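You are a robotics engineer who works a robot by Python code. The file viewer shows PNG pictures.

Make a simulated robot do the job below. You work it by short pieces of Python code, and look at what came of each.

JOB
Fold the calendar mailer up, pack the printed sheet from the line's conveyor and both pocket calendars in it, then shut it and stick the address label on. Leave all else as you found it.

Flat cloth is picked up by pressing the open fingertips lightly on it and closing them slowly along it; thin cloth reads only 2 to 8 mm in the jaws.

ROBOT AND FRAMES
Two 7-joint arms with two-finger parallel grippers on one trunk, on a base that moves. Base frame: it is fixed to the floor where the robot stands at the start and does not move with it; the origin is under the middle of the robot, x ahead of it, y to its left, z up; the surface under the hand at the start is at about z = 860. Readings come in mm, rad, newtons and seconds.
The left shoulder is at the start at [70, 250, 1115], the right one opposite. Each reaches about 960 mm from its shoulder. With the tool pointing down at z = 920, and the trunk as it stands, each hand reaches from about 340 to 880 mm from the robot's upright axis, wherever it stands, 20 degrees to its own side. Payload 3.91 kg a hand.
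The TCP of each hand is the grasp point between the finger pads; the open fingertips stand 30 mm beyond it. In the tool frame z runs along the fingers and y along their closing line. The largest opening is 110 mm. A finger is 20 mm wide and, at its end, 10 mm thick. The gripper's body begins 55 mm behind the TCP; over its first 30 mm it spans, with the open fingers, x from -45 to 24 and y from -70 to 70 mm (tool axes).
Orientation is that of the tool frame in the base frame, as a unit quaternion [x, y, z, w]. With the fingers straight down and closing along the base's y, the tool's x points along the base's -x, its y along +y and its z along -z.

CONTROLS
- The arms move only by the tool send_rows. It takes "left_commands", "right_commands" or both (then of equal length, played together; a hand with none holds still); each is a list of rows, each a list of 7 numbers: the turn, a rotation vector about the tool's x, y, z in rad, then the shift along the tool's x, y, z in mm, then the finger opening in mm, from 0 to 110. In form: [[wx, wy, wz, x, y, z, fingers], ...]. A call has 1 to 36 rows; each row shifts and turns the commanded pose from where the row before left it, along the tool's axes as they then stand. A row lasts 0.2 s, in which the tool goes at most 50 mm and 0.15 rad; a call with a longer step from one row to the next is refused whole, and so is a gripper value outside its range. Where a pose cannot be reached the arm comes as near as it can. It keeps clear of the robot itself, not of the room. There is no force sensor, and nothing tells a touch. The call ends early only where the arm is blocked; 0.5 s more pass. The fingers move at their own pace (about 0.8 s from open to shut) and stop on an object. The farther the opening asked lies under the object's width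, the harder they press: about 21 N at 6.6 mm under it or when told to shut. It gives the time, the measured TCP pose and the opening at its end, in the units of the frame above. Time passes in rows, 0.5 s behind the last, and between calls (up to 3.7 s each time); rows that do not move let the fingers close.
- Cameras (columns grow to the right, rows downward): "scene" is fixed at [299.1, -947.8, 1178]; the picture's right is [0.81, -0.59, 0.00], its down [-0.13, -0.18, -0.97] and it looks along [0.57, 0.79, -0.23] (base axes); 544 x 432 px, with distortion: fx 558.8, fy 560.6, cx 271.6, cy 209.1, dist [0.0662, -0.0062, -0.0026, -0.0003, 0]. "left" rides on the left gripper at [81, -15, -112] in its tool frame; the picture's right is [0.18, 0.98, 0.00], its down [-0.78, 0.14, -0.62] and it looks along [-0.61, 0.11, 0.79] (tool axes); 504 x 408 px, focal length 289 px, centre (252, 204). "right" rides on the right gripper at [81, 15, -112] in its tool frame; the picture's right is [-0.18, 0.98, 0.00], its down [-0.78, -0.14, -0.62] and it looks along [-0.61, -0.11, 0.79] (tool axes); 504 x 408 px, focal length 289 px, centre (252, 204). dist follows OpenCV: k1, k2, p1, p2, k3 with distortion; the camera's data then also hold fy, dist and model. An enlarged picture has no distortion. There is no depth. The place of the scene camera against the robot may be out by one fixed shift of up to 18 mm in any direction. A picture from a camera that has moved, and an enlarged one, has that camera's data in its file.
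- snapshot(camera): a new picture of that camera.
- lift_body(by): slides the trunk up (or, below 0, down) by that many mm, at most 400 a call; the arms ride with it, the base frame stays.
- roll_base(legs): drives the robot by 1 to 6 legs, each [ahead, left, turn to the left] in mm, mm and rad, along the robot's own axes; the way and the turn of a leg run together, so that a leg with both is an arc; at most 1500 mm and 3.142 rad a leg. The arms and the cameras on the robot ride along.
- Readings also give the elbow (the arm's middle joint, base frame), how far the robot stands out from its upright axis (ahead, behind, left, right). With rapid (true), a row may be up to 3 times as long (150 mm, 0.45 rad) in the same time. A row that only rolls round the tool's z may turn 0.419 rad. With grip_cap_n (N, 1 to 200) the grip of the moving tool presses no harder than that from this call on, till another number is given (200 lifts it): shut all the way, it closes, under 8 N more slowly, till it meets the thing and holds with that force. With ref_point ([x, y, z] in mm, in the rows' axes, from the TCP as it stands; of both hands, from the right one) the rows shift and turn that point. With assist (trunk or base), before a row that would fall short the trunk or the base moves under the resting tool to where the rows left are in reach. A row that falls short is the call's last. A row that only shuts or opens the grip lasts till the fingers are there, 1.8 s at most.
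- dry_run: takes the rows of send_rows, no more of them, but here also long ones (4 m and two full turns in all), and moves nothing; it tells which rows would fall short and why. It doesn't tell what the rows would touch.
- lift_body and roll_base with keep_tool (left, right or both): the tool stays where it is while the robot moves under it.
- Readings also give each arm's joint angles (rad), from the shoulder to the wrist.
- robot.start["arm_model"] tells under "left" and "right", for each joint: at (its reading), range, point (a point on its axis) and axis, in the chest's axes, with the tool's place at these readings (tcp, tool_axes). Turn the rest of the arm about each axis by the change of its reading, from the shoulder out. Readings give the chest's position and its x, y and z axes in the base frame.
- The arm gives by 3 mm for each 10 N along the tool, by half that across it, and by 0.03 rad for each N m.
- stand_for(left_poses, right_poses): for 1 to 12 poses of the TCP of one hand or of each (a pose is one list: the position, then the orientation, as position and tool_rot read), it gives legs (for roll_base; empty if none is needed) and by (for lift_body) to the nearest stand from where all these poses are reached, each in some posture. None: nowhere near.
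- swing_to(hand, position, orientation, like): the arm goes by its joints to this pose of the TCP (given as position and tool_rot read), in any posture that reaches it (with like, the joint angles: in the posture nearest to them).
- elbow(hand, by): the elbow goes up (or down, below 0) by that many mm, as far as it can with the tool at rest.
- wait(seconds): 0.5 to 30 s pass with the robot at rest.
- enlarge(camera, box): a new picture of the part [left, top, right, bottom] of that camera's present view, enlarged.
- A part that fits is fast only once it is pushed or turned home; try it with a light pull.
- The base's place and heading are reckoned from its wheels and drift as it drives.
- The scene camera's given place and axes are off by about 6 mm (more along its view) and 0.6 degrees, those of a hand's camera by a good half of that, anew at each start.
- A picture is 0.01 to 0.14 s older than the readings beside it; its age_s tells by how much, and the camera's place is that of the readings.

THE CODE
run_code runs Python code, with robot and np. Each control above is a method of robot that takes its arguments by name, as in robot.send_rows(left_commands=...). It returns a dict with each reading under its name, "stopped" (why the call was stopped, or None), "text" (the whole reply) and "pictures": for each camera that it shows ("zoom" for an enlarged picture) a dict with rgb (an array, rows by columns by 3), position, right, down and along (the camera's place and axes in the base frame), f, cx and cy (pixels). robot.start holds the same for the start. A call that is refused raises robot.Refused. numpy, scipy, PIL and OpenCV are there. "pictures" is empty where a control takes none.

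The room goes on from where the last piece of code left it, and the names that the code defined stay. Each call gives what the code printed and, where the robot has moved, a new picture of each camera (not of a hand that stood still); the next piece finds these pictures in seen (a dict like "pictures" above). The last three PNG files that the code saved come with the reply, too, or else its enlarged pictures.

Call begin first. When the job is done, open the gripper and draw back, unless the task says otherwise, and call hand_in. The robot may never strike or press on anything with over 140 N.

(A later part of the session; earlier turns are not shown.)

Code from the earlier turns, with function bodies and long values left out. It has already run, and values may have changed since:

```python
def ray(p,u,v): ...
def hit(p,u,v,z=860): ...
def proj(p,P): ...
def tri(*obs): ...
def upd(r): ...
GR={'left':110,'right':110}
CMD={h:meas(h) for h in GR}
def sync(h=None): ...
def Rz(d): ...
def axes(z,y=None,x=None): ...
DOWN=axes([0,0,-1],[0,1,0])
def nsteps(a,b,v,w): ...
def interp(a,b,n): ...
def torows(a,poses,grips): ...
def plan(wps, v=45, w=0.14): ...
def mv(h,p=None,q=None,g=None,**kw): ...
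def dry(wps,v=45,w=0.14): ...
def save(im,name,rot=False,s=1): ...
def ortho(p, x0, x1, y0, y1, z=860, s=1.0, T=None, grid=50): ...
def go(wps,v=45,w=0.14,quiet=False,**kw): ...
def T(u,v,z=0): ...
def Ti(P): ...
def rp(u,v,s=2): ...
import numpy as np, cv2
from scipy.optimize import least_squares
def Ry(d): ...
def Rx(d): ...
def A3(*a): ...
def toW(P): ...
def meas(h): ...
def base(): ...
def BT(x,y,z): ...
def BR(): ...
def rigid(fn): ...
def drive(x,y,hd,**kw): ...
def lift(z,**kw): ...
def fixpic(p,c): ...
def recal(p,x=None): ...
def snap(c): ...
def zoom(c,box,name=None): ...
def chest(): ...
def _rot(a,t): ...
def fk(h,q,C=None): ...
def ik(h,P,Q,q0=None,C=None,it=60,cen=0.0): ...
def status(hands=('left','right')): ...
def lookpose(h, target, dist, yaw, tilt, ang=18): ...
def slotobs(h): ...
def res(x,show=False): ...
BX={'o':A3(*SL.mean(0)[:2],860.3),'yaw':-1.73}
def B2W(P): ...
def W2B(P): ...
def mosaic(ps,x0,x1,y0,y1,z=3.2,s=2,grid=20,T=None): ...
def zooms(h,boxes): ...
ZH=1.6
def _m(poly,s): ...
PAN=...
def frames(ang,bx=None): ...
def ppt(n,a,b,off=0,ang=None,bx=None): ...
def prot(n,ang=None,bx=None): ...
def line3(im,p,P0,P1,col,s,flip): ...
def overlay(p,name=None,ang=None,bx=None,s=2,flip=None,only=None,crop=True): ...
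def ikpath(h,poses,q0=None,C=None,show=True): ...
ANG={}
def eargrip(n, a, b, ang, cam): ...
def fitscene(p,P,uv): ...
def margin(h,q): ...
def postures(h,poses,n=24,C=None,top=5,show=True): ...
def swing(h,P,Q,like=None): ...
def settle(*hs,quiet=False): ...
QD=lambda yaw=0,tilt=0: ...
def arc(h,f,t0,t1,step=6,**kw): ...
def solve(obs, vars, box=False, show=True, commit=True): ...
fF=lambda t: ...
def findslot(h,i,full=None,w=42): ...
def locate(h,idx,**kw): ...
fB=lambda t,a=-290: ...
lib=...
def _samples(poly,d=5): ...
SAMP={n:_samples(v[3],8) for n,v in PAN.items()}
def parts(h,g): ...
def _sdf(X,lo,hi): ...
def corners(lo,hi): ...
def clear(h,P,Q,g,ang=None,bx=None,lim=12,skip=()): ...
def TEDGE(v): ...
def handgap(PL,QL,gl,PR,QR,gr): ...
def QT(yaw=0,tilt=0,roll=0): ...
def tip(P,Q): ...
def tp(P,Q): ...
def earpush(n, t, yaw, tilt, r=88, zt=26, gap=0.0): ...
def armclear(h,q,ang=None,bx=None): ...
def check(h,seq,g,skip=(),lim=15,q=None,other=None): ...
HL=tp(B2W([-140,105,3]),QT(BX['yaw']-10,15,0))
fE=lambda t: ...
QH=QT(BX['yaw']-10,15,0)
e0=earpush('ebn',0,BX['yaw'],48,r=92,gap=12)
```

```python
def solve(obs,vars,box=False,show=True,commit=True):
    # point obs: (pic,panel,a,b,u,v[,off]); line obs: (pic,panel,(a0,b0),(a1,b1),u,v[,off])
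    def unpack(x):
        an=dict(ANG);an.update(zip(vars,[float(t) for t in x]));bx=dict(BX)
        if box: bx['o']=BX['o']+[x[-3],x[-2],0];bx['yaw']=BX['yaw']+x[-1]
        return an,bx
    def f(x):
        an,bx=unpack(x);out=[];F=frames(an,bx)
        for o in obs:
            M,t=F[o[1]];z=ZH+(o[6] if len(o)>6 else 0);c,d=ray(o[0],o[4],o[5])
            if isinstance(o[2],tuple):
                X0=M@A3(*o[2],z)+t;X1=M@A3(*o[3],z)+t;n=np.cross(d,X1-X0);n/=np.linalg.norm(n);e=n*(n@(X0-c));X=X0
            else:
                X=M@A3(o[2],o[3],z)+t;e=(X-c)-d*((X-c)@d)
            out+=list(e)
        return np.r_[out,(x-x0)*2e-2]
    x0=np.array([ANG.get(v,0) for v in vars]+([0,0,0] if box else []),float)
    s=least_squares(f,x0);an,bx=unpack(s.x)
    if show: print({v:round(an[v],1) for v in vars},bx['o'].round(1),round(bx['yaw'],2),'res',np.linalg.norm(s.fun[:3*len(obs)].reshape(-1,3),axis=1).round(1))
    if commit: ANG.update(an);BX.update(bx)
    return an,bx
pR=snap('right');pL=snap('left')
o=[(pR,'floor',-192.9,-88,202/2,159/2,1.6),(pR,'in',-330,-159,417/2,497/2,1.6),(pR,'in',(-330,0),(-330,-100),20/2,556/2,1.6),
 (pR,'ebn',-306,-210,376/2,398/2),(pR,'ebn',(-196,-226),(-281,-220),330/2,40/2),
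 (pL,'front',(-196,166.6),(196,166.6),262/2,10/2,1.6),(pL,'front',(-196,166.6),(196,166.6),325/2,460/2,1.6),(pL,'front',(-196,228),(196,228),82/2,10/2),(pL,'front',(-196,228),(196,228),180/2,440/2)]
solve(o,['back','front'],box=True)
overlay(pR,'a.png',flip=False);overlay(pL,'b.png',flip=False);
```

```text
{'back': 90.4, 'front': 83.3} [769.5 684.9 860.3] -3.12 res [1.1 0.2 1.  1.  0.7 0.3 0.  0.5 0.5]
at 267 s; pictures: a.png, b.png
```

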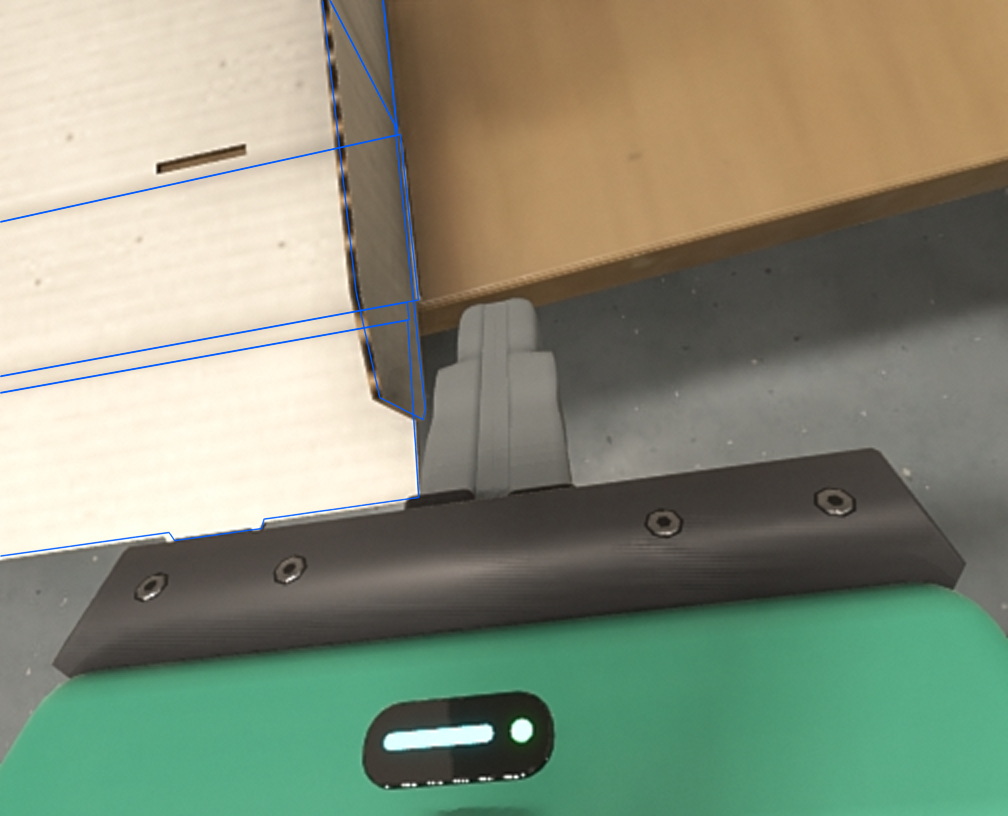

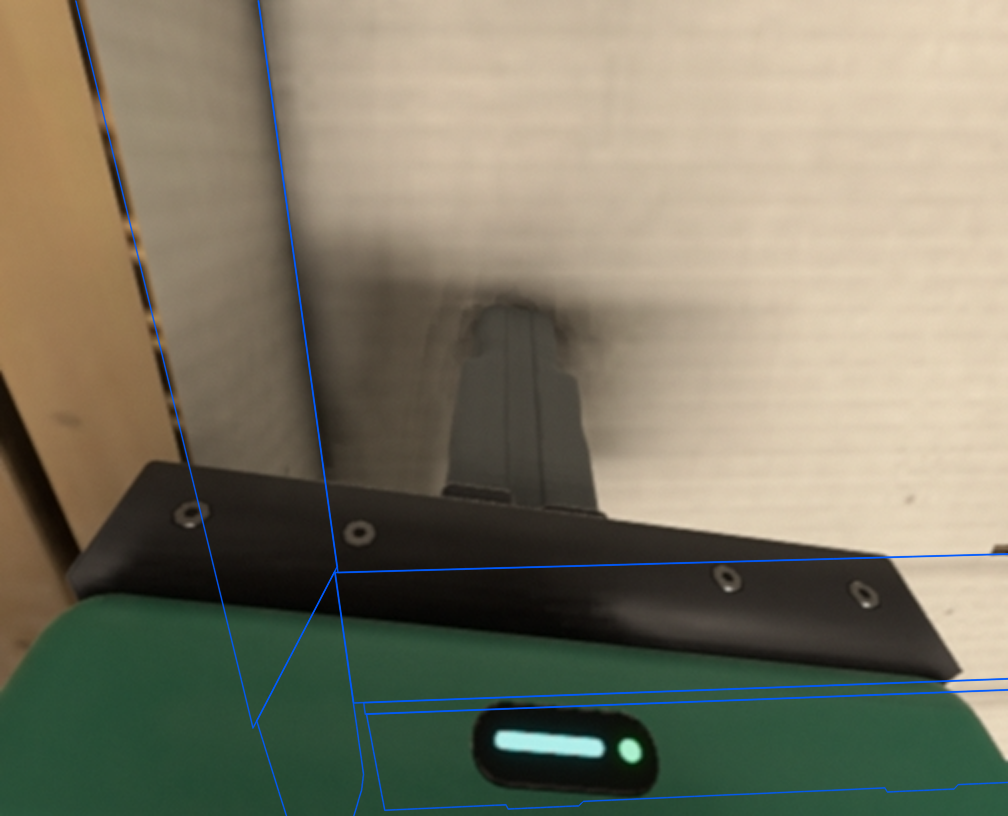

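```python
fE=lambda t,gap=0:earpush('ebn',t,BX['yaw']-25*t/133,48,r=92,gap=gap)[:2]
go([{'right':fE(0,4),'v':10}],quiet=True)
arc('right',fE,0,70,5)
ANG['ebn']=70;overlay(snap('right'),'a.png',flip=False)
arc('right',fE,70,133,5)
ANG['ebn']=133;overlay(snap('right'),'b.png',flip=False)
arc('right',fE,133,70,7)
ANG['ebn']=92;pR=snap('right');overlay(pR,'c.png',flip=False);
```

```text
right pos [508.9 623.6 907.5] err [-0.8  0.4  0.1] rerr [ 0.2 -0.2 -0. ] gap 0.0 q [ 0.47  0.28 -1.36  1.79 -0.33 -1.66 -1.54] elb [ 292.  301. 1035.]
right pos [605.6 610.8 905.8] err [-0.9  0.3 -1.7] rerr [0.3 0.2 0.1] gap 0.0 q [ 0.56  0.18 -1.23  1.54 -0.25 -1.64 -1.51] elb [ 324.  339. 1049.]
right pos [508.8 623.7 905.7] err [-1.   0.5 -1.7] rerr [0.2 0.1 0. ] gap 0.0 q [ 0.46  0.28 -1.36  1.79 -0.33 -1.66 -1.55] elb [ 287.  302. 1034.]
at 277 s; pictures: scene, right, a.png, b.png, c.png
```

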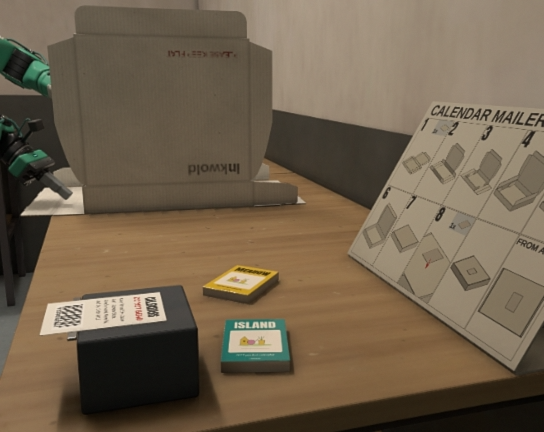

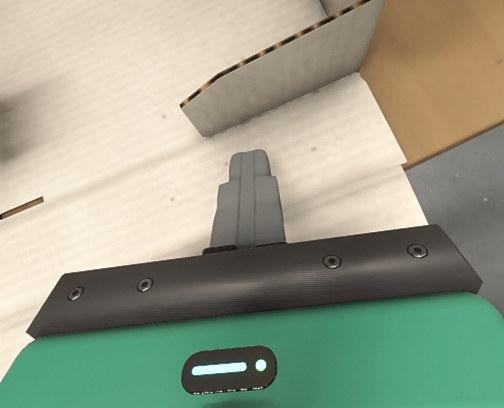

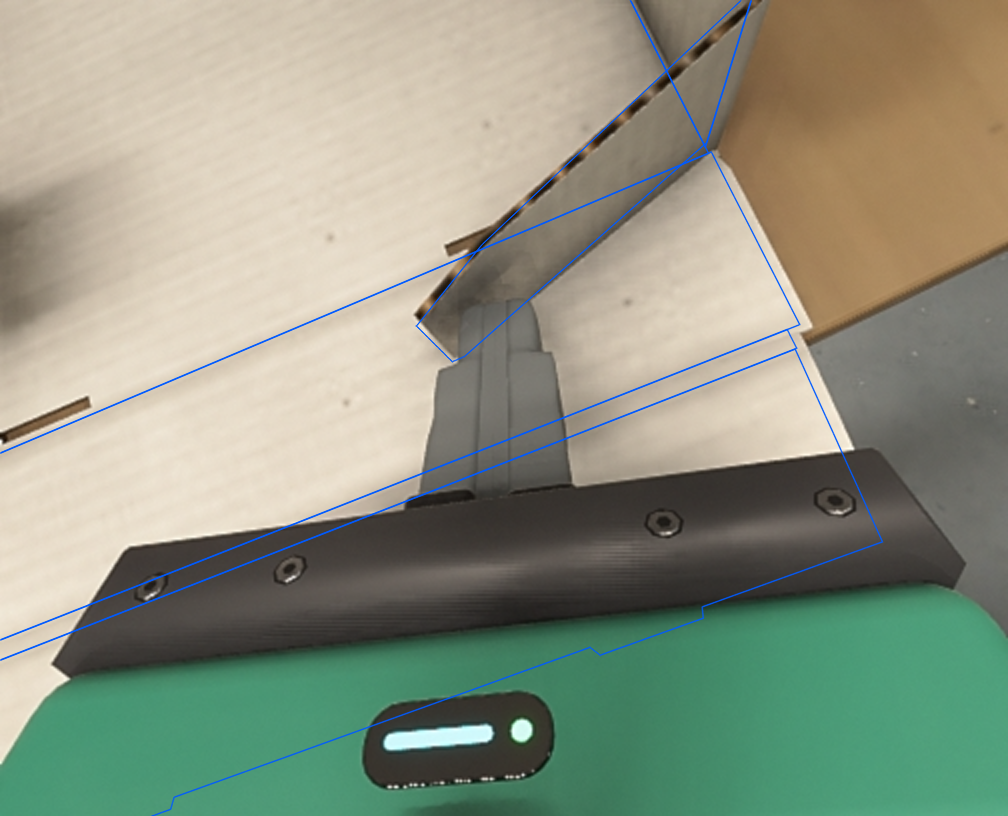

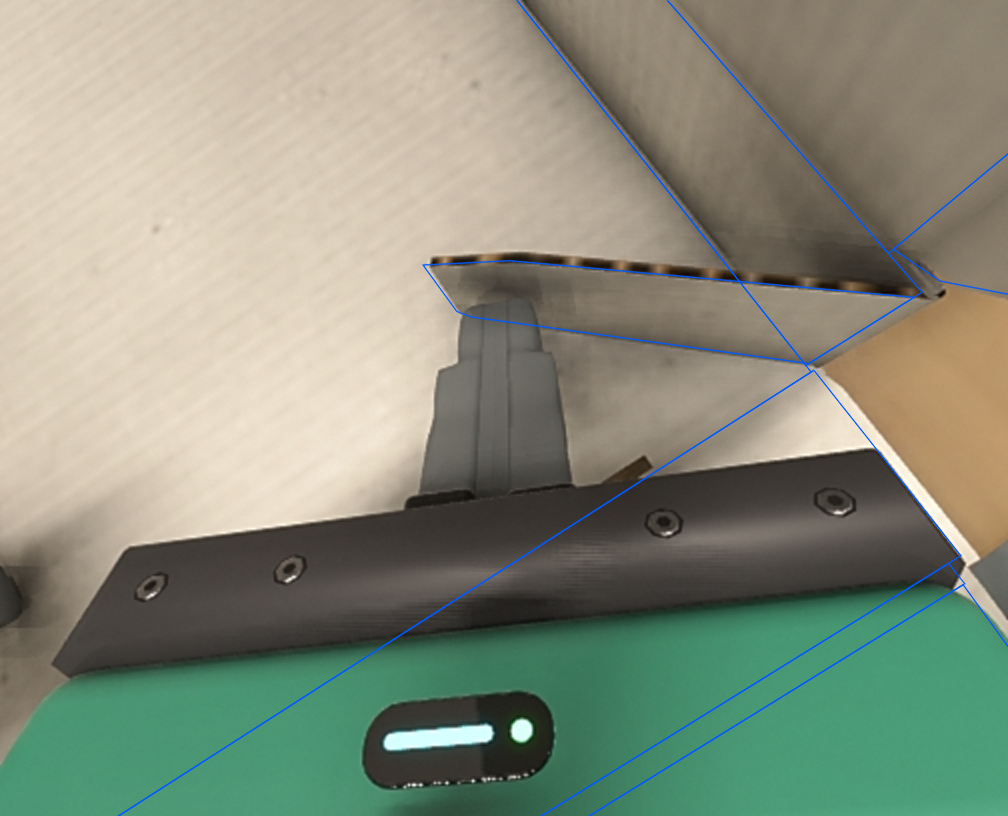

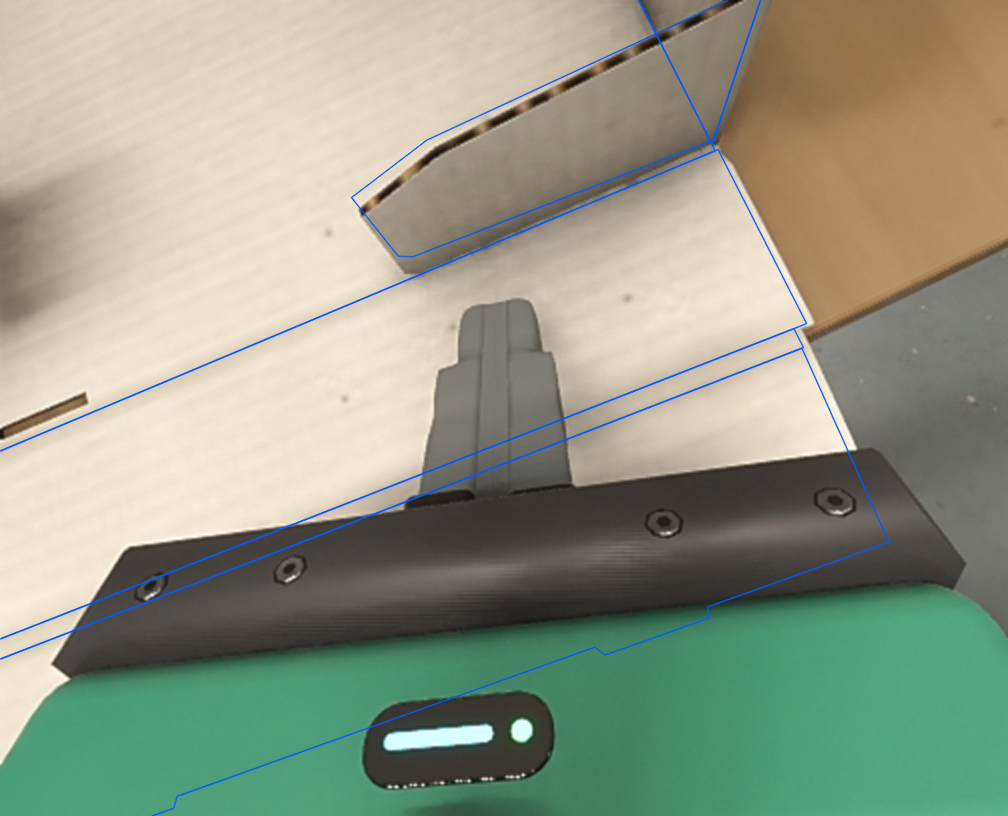

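```python
ANG['ebn']=89
QH=QT(BX['yaw']+10,25,0)
HR=tp(B2W([-110,-30,2.5]),QH)
check('right',[HR],0,skip=[('ti','floor')])
fF=lambda t,a=-290:eargrip('efn',a,204,{'front':t},1)
go([{'left':tp(B2W([-115,105,110]),QT(BX['yaw']-10,15,0)),'v':30},{'left':(B2W([-380,180,130]),fF(83)[1],24),'right':tp(B2W([-250,-60,110]),CMD['right'][1])},
    {'left':fF(83,-365),'right':tp(B2W([-130,-30,90]),QH)},{'right':tp(B2W([-110,-30,14]),QH),'v':25},{'right':HR,'v':8}])
overlay(snap('left'),'a.png',flip=False);
```

```text
[-110.  -30.    2.] {'sh+:floor': 14.7, 'tip+:table': -1.7, 'tip-:table': -1.7} arm (-32, 'ln') [ 0.75  0.21 -1.26  1.41  0.4  -1.28 -2.1 ]  
left pos [414.3 874.7 899.6] err [ 0.   0.4 -1. ] rerr [0.  0.2 0.2] gap 24.0 q [ 0.22  0.86 -1.54  1.86 -1.41 -1.38 -0.88] elb [ 164. 1185. 1113.]
right pos [645.5 660.1 893.5] err [0.  0.6 3.5] rerr [ 0.  -0.5 -0.2] gap 0.0 q [ 0.69  0.19 -1.16  1.42  0.33 -1.32 -2.16] elb [ 367.  335. 1080.]
at 283 s; pictures: scene, right, left, a.png
```

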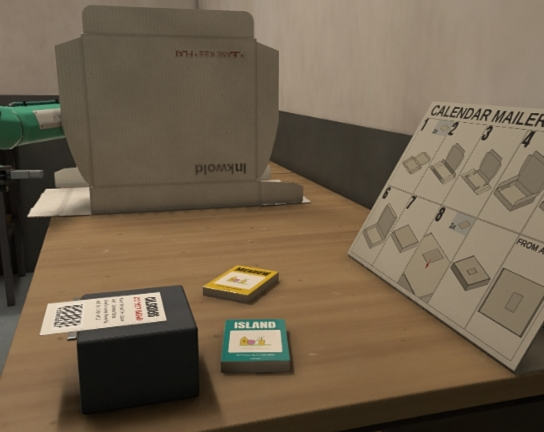

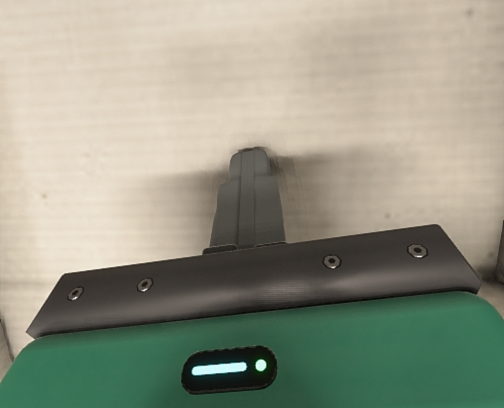

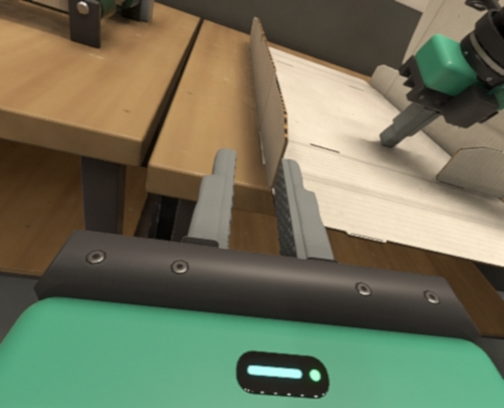

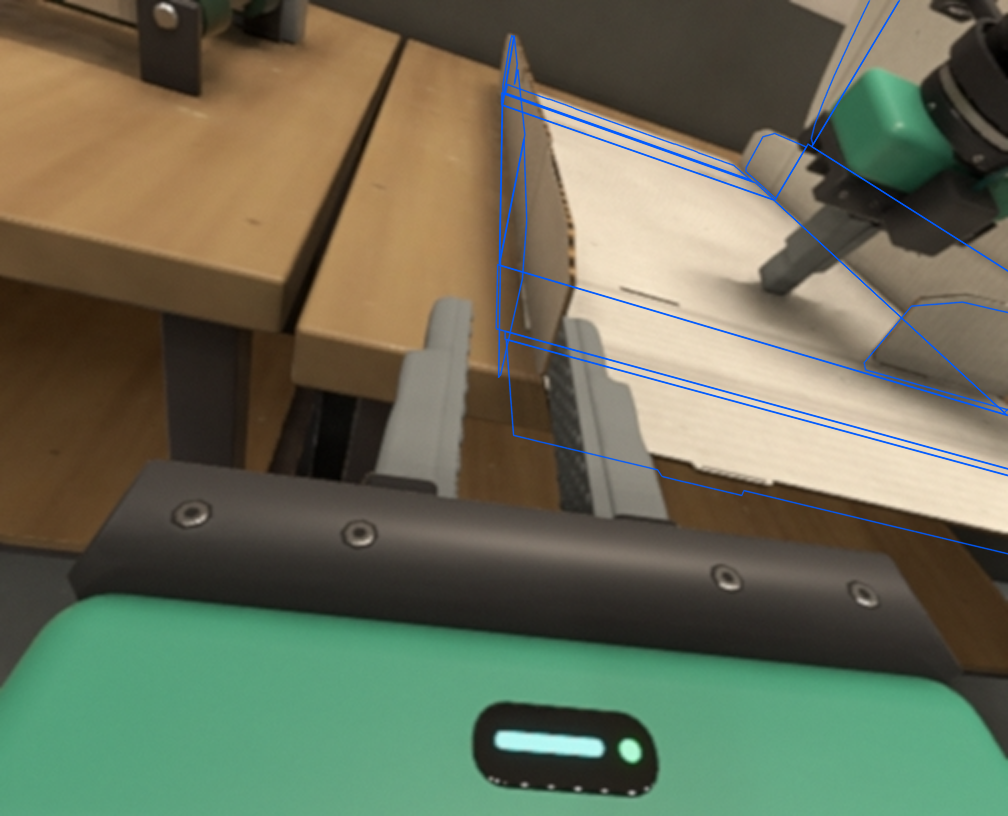

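```python
go([{'right':tp(B2W([-125,-30,40]),QH),'v':20},{'right':tp(B2W([-290,-20,130]),QT(BX['yaw'],45)),'v':30},{'left':(B2W([-380,150,100]),None,60)}])
mv('right',g=90,quiet=True)
pR=snap('right');pL=snap('left')
o=locate('right',[0,1])+locate('left',[1])
overlay(pR,'a.png',flip=False);overlay(pL,'b.png',flip=False);overlay(snap('scene'),'c.png');
```

```text
left pos [399.5 855.1 961. ] err [ 1.3 -0.3  0.7] rerr [-0.2  0.3  0.1] gap 60.0 q [ 0.22  0.9  -1.55  2.06 -1.38 -1.41 -1.04] elb [ 163. 1193. 1124.]
right pos [ 457.9  683.1 1010.3] err [ 0.2  1.2 -1.2] rerr [0.4 0.2 0.1] gap 0.0 q [ 0.53  0.2  -1.39  2.05 -0.23 -1.84 -1.76] elb [ 315.  331. 1043.]
{} [786.6 709.9 860.3] 3.61 res [12.4 12.8]
at 287 s; pictures: scene, right, left, a.png, b.png, c.png
```

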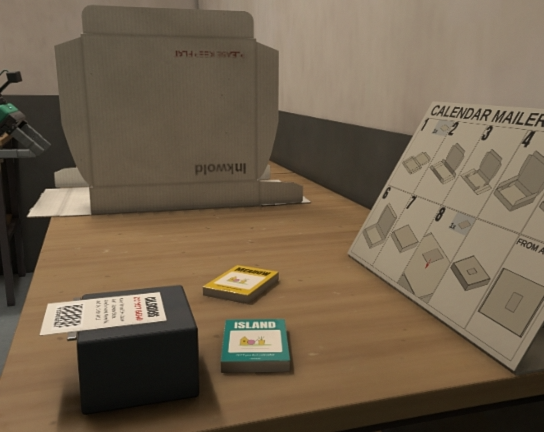

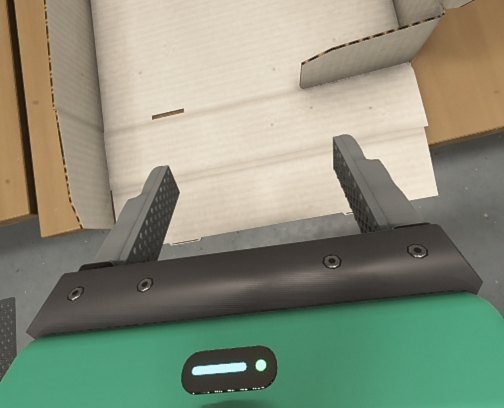

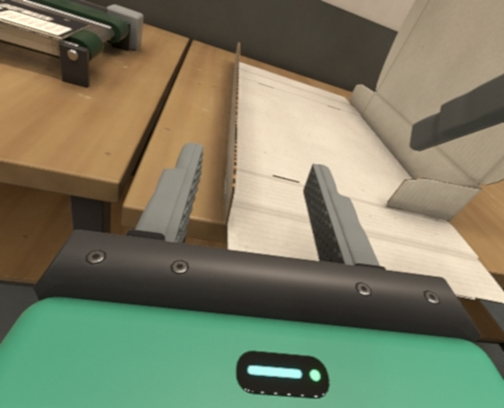

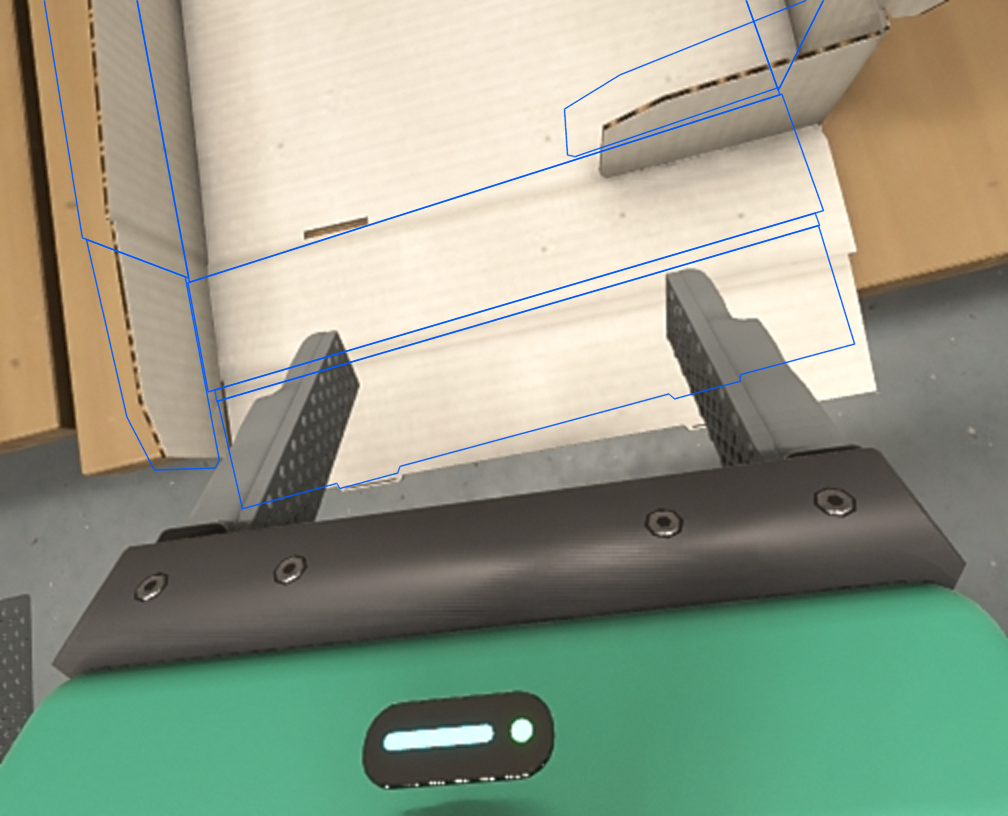

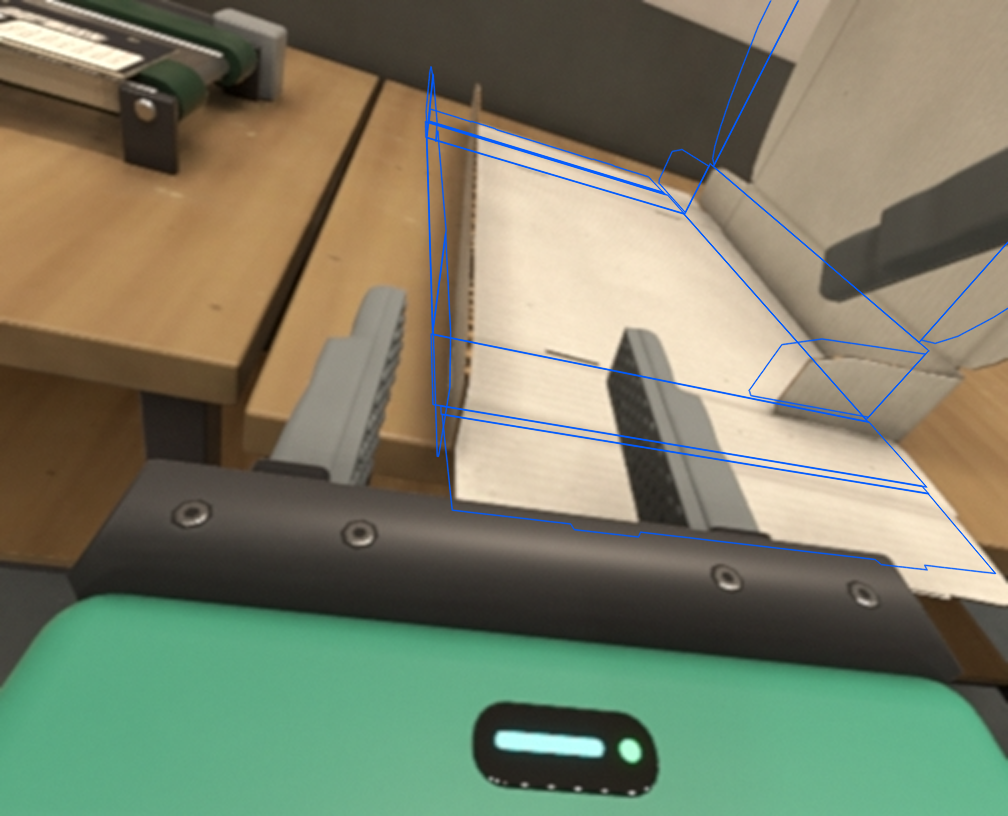

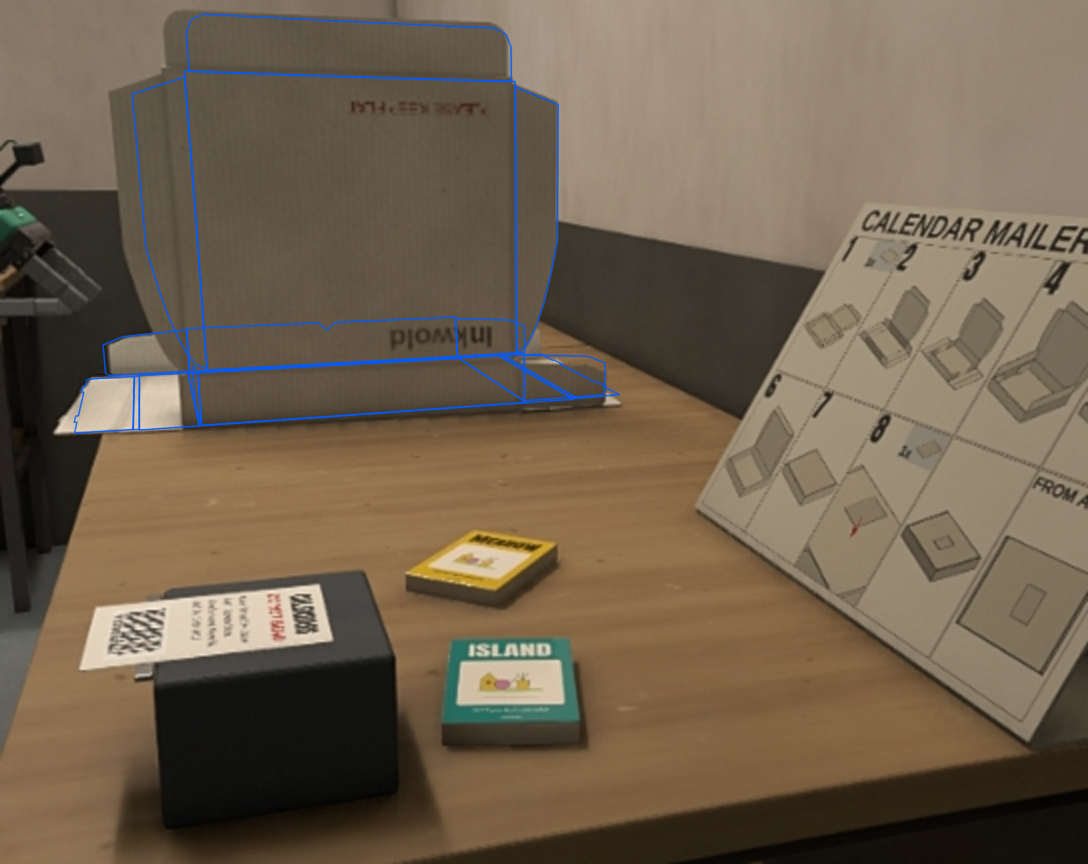

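```python
def O(p,lst,s=2,flip=False):
    H,W=p['rgb'].shape[:2];out=[]
    for e in lst:
        u,v=e[3]/s,e[4]/s
        if flip: u,v=W-u,H-v
        out.append((p,e[0],e[1],e[2],u,v)+tuple(e[5:]))
    return out
ps=snap('scene')
o=O(pR,[('floor',-192.9,88,336,228,1.6),('in',-330,-159,877,391,1.6),('sn',-263,-166,856,252,1.6),('in',-333,88,371,486,1.6),('efn',-306,210,158,456),('efn',-281,220,130,394),('ebn',-306,-210,604,129),('ebn',-281,-220,665,100),('ebn',-196,-226,885,28),('front',(-196,228),(196,228),90,10)])
o+=O(pL,[('floor',-192.9,88,572,357,1.6),('in',-330,159,454,499,1.6),('eff',281,220,477,85)])
solve(o,['front','back','ebn'],box=True)
solve(O(ps,[('lf',240,-528,558,103),('ln',-240,-528,110,92),('lid',186,-553,509,77),('lid',-186,-553,164,69)]),['lid','ln'])
overlay(pR,'a.png',flip=False);overlay(ps,'c.png');
```

```text
{'front': 81.8, 'back': 89.1, 'ebn': 88.1} [778.2 678.2 860.3] -1.65 res [0.7 1.4 0.4 2.1 0.6 3.2 0.2 0.1 2.1 0.5 1.2 1.  3.6]
{'lid': -1.9, 'ln': 18.7} [778.2 678.2 860.3] -1.65 res [2.4 0.4 1.5 5.1]
at 287 s; pictures: a.png, c.png
```

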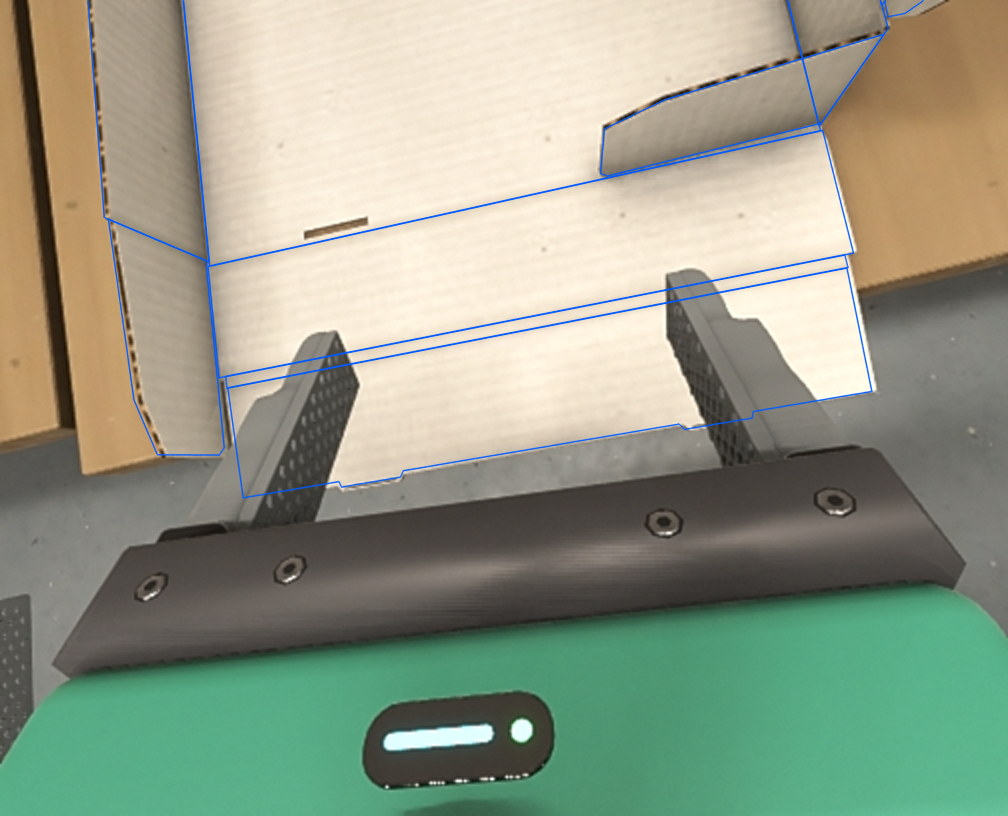

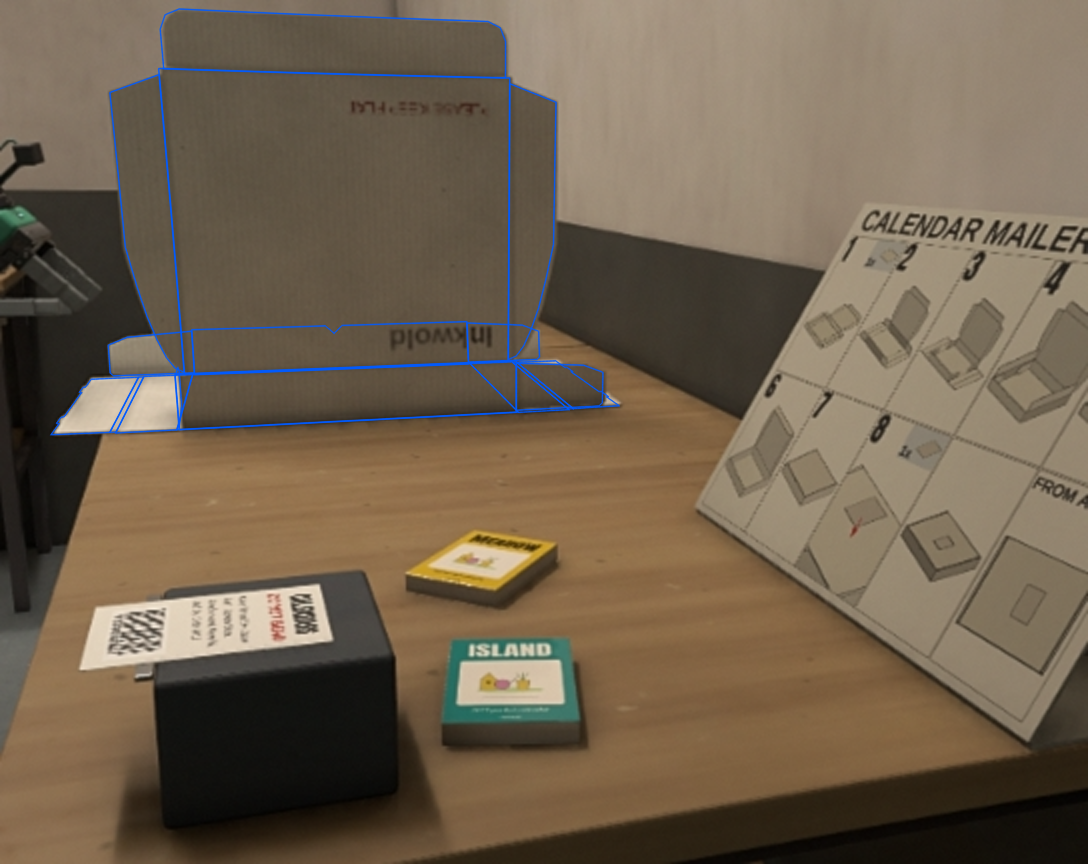

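```python
ANG['ln']=0;ANG['lid']=-1
def safe(wps,skip={},lim=3,alim=10,v=45,w=0.14,ang=None,show=False):
    hands,P,G=plan(wps,v,w);bad=[];N=len(P[hands[0]]);q={h:None for h in hands}
    for i in range(N):
        cur={h:(P[h][i]+(G[h][i],)) if h in hands else (CMD[h]+(GR[h],)) for h in GR}
        for h in hands:
            q[h],e,a=ik(h,cur[h][0],cur[h][1],q[h],cen=0.03)
            c=clear(h,*cur[h],ang,skip=skip.get(h,()),lim=lim);c={k:x for k,x in c.items() if not(k.endswith('table') and(x>2 or 'table' in skip.get(h,())))}
            ac=armclear(h,q[h],ang)
            if c or ac[0]<alim or e>3 or a>1.5: bad.append((i,h,c,ac,round(e),round(a)))
        hg=handgap(*cur['left'],*cur['right'])
        if hg[0]<12: bad.append((i,'hands',hg))
    for b in bad[:12]: print('UNSAFE',b)
    return not bad
def sgo(wps,skip={},lim=3,alim=10,ang=None,**kw):
    if not safe(wps,skip,lim,alim,kw.get('v',45),kw.get('w',0.14),ang): raise RuntimeError('unsafe')
    return go(wps,**kw)
drive(38,740,0)
sgo([{'right':tp(B2W([-290,-20,130]),QT(BX['yaw'],45))+(90,),'left':(B2W([-380,150,100]),None,60)}])
pR=snap('right');pL=snap('left')
overlay(pR,'a.png',flip=False);
o=[findslot('right',1),findslot('left',1)]
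```

```text
base [ 38.1 739.2   0.5] chest z 1381.2 None []
left pos [402.9 840.1 959.8] err [ 0.2  1.  -0.5] rerr [0. 0. 0.] gap 60.0 q [ 0.21  0.62 -1.54  1.98 -1.36 -1.44 -1.25] elb [ 177. 1206. 1056.]
right pos [ 466.2  665.6 1013.6] err [-0.3 -1.6  2.1] rerr [ 0.  -0.2  0.1] gap 90.3 q [ 0.52  0.52 -1.33  2.25 -0.15 -1.7  -1.77] elb [ 289.  307. 1076.]
at 290 s; pictures: scene, right, left, a.png
```

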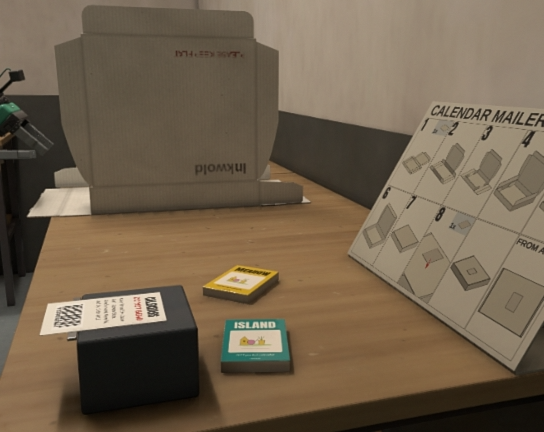

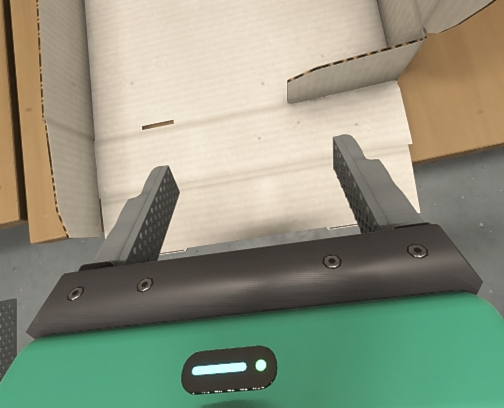

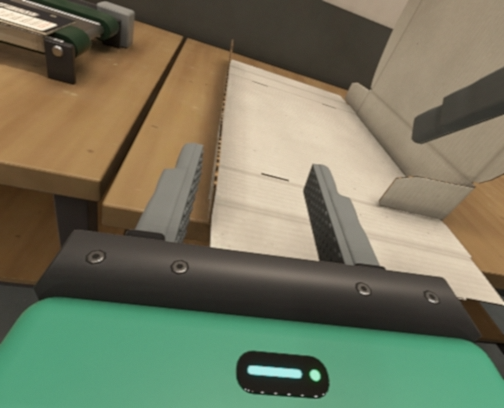

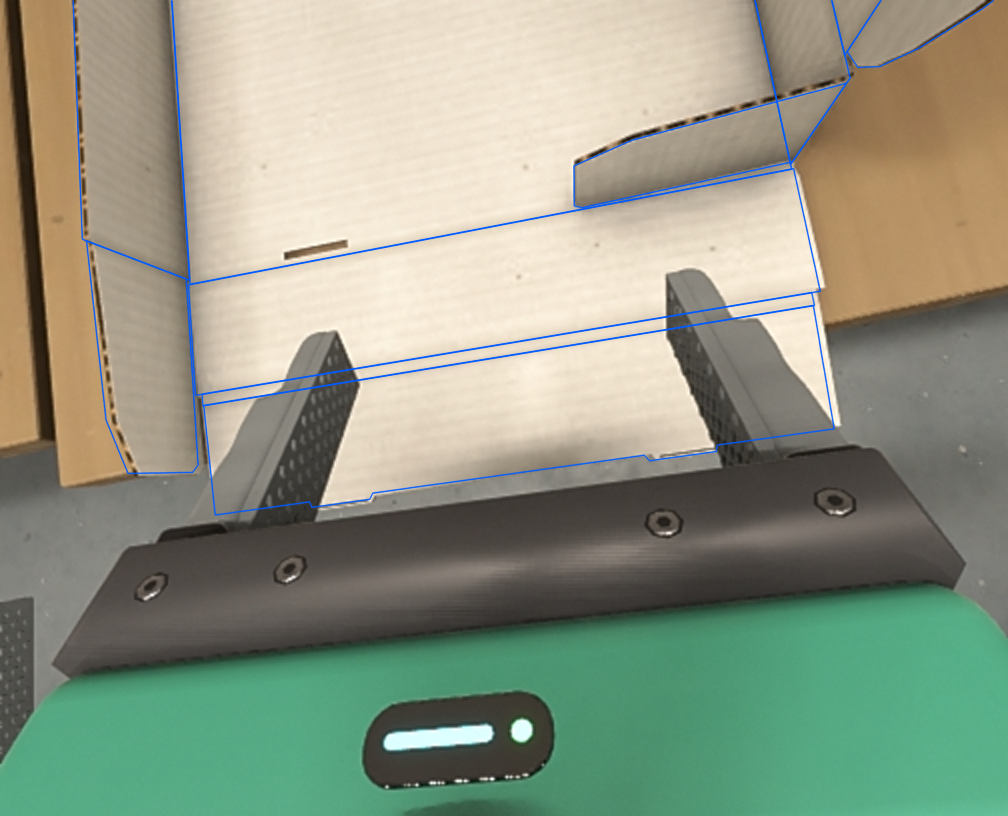

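```python
solve(o+O(pR,[('in',-330,-159,841,425,1.6),('sn',-263,-166,826,287,1.6),('efn',-306,210,134,473),('efn',-281,220,110,419),('front',(-196,228),(196,228),77,10)]),['front'],box=True)
QH=QT(BX['yaw'],40,0)
def hold(a,b,Q,dz=0,g=0):
    P=tip(B2W([a,b,3.0]),Q);pr=parts('left',g)
    low=min((corners(*pr[k])@Q.as_matrix().T+P)[:,2].min() for k in('tip+','tip-'))
    return (P+[0,0,BX['o'][2]+3.0-low+dz],Q,g)
t=ANG['front']
sgo([{'right':hold(-165,-10,QH,40),'left':fF(t,-365)+(24,)},{'right':hold(-165,-10,QH,6),'v':20},{'right':hold(-165,-10,QH,-4),'v':5}],skip={'right':[('ti','floor'),('ti','sn'),'table']})
go([{'left':fF(t),'v':15},{'left':(None,None,0)}])
arc('left',fF,t,139,4)
ANG['front']=139;overlay(snap('left'),'a.png',flip=False)
arc('left',fF,139,100,5)
go([{'left':(None,None,14)}],quiet=True)
arc('left',lambda t:fF(t)+(14,),100,90,5)
go([{'left':(None,None,40)},{'left':fF(90,-350),'v':20},{'left':(B2W([-360,175,70]),None,70)}])
ANG['front']=89;pL=snap('left');overlay(pL,'b.png',flip=False);
```

```text
{'front': 83.3} [778.7 678.2 860.3] -1.33 res [0.6 1.2 0.8 0.9 0.4 0.6 0.1]
left pos [415.7 856.4 900. ] err [-2.1  0.2 -0.6] rerr [-0.1  0.3 -0.1] gap 24.1 q [ 0.21  0.6  -1.54  1.8  -1.37 -1.43 -1.1 ] elb [ 179. 1198. 1050.]
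right pos [594.2 669.3 892.7] err [-0.  -3.2  4. ] rerr [-0.1 -0.3 -0.3] gap 0.1 q [ 0.58  0.44 -1.28  1.73  0.   -1.29 -1.81] elb [ 322.  339. 1076.]
left pos [492.5 853.2 900.7] err [-0.3 -1.3  0.1] rerr [ 0.1  0.1 -0.1] gap 2.2 q [ 0.31  0.56 -1.48  1.71 -1.28 -1.33 -1.08] elb [ 216. 1186. 1052.]
left pos [491.8 820.8 890.3] err [-0.1  0.3  2.8] rerr [-0.5 -0.   0.1] gap 3.1 q [ 0.38  0.48 -1.57  1.64 -1.23 -1.4  -2.04] elb [ 239. 1156. 1041.]
left pos [491.8 842.8 900.8] err [-0.7 -0.4  0.5] rerr [ 0.2 -0.  -0.3] gap 2.2 q [ 0.33  0.54 -1.5   1.7  -1.27 -1.35 -1.38] elb [ 220. 1181. 1047.]
left pos [492.2 849.7 901.7] err [-0.5 -0.3  0.8] rerr [-0.1 -0.  -0.1] gap 14.4 q [ 0.32  0.55 -1.5   1.71 -1.27 -1.34 -1.2 ] elb [ 218. 1183. 1052.]
left pos [423.4 861.7 929.4] err [ 0.5  0.1 -0.9] rerr [-0.   0.2 -0.3] gap 70.4 q [ 0.24  0.64 -1.54  1.89 -1.34 -1.43 -1.27] elb [ 185. 1213. 1059.]
at 303 s; pictures: scene, right, left, a.png, b.png
```

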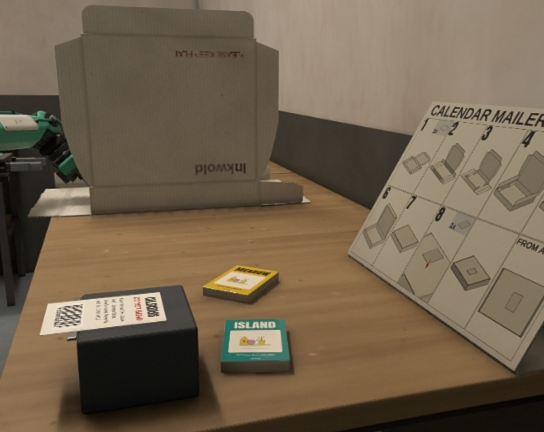

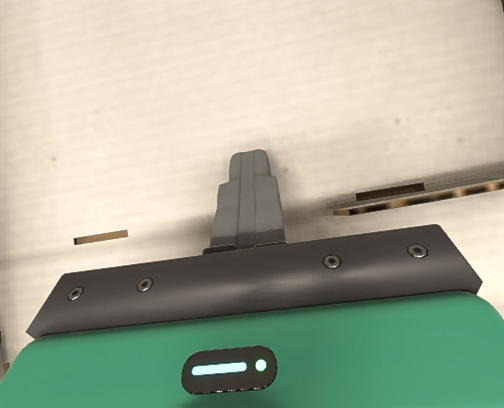

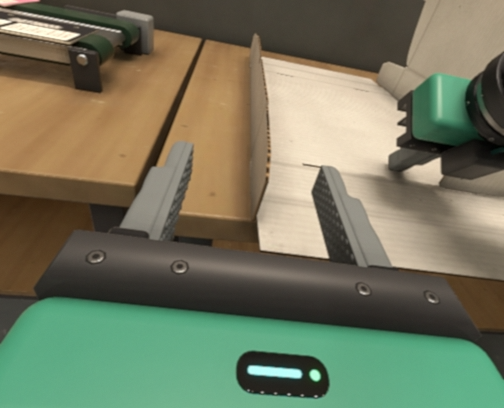

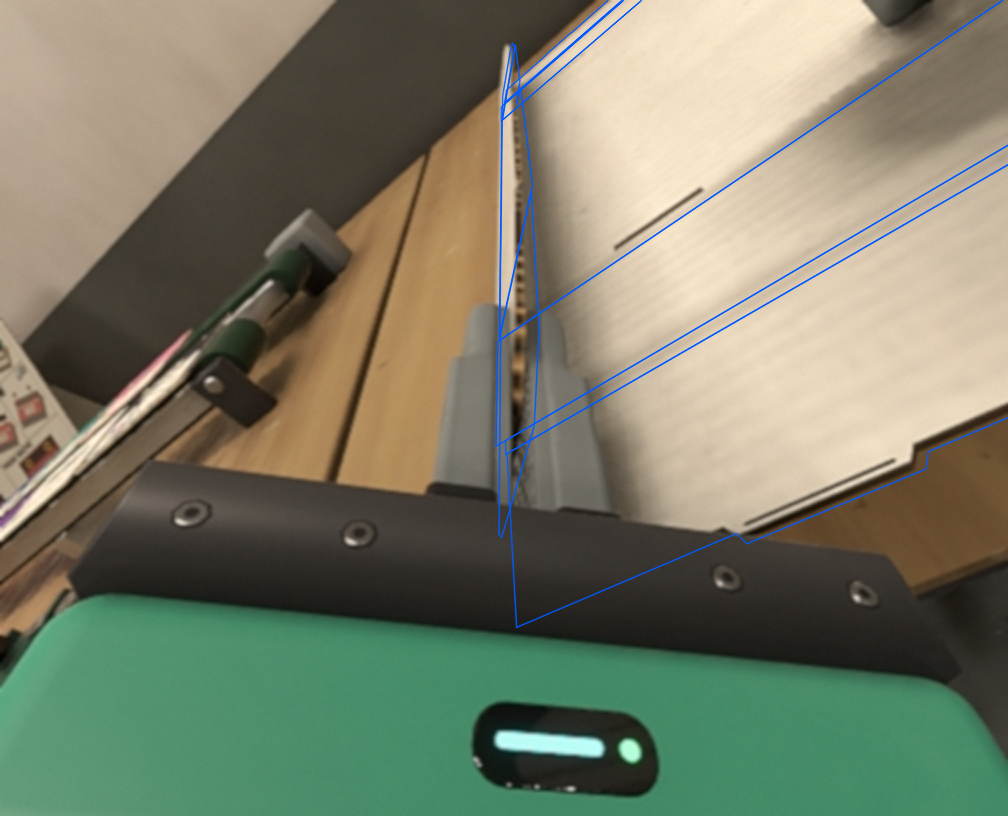

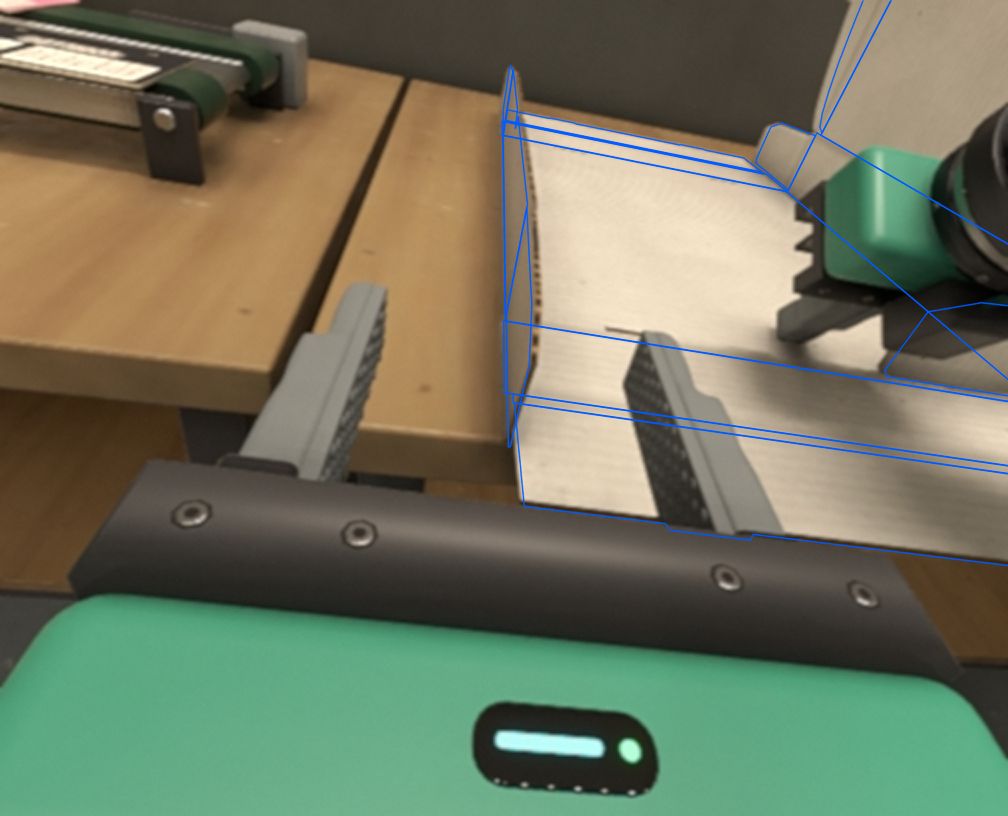

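```python
ANG['front']=90.5
QH=QT(BX['yaw']-5,33,0)
fE=lambda t,gap=0:earpush('efn',t,BX['yaw']-10,36,r=92,gap=gap)
HR=hold(-150,-40,QH,-3.5)
check('right',[HR[:2]],0,skip=[('ti','floor')])
check('left',[fE(t) for t in(0,30,60,90,115,135)],0,skip=[('ti','efn'),('sh','efn')],other=HR)
```

```text
[-150.  -40.    5.] {'sh+:floor': 14.4, 'sh-:floor': 14.7, 'sh+:ebn': 6.1, 'body:ebn': 14.5, 'tip+:table': -0.5, 'tip-:table': -0.5} arm (42, 'ln') [ 0.62  0.46 -1.23  1.67  0.18 -1.32 -1.84]  
[-288.  180.   28.] {} arm (152, 'efn') [ 0.54  0.73 -1.4   2.09  0.06 -1.24 -1.88]  (118.1, 'body:body')
[-282.  130.   27.] {} arm (158, 'efn') [ 0.56  0.6  -1.41  2.03  0.05 -1.31 -1.87]  (80.7, 'body:wrist')
[-250.   90.   27.] {} arm (160, 'efn') [ 0.61  0.48 -1.41  1.92  0.09 -1.33 -1.89]  (34.3, 'body:wrist')
[-205.   73.   27.] {} arm (156, 'efn') [ 0.68  0.41 -1.4   1.79  0.15 -1.28 -1.93]  (2.0, 'body:body')
[-168.   76.   27.] {} arm (138, 'front') [ 0.73  0.4  -1.39  1.71  0.21 -1.22 -1.96]  (-17.5, 'body:body')
[-139.   92.   27.] {'body:front': 15.0} arm (120, 'front') [ 0.77  0.41 -1.38  1.65  0.27 -1.16 -1.99]  (-4.2, 'body:body')
at 303 s; pictures: none, as the robot has not moved
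```

```python
QH=QT(BX['yaw'],36,0)
sk={'right':[('ti','floor'),('ti','sn'),'table'],'left':[('ti','efn'),('sh','efn')]}
e0=fE(0,12)
sgo([{'right':hold(-165,-10,CMD['right'][1],30),'v':20},{'right':hold(-235,-5,QH,40),'left':(e0[0]+[-50,10,60],e0[1],0)},{'right':hold(-238,-85,QH,20),'left':e0[:2],'v':25},{'right':hold(-238,-85,QH,-4),'v':6}],skip=sk)
for t in(60,90,115,135): print(handgap(*fE(t)[:2],0,*CMD['right'],0))
f=lambda t:fE(t)[:2]
go([{'left':fE(0,3)[:2],'v':8}],quiet=True)
arc('left',f,0,135,5)
ANG['efn']=135;overlay(snap('left'),'a.png',flip=False)
arc('left',f,135,65,7)
ANG['efn']=90;pL=snap('left');overlay(pL,'b.png',flip=False);
```

```text
left pos [476.7 880.6 912.1] err [-1.3  0.2 -0.3] rerr [0.  0.1 0. ] gap 0.0 q [ 0.52  0.76 -1.37  2.1   0.05 -1.22 -1.89] elb [ 257. 1254. 1120.]
right pos [521.9 595.6 892.9] err [ 0.7 -3.6  3.5] rerr [ 0.2 -0.4 -0.2] gap 0.1 q [ 0.48  0.66 -1.27  1.96  0.03 -1.3  -1.79] elb [ 263.  258. 1096.]
(41.0, 'body:body')
(28.0, 'body:body')
(38.1, 'body:body')
(63.5, 'body:body')
left pos [623.7 776.8 913.1] err [-1.1 -0.   1.6] rerr [0.  0.1 0. ] gap 0.0 q [ 0.72  0.41 -1.32  1.66  0.24 -1.18 -2.04] elb [ 355. 1134. 1105.]
left pos [520.5 772.4 911.1] err [-0.  -0.1 -0.4] rerr [0.  0.1 0. ] gap 0.0 q [ 0.59  0.46 -1.37  1.91  0.08 -1.33 -1.92] elb [ 315. 1151. 1081.]
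at 316 s; pictures: scene, right, left, a.png, b.png
```

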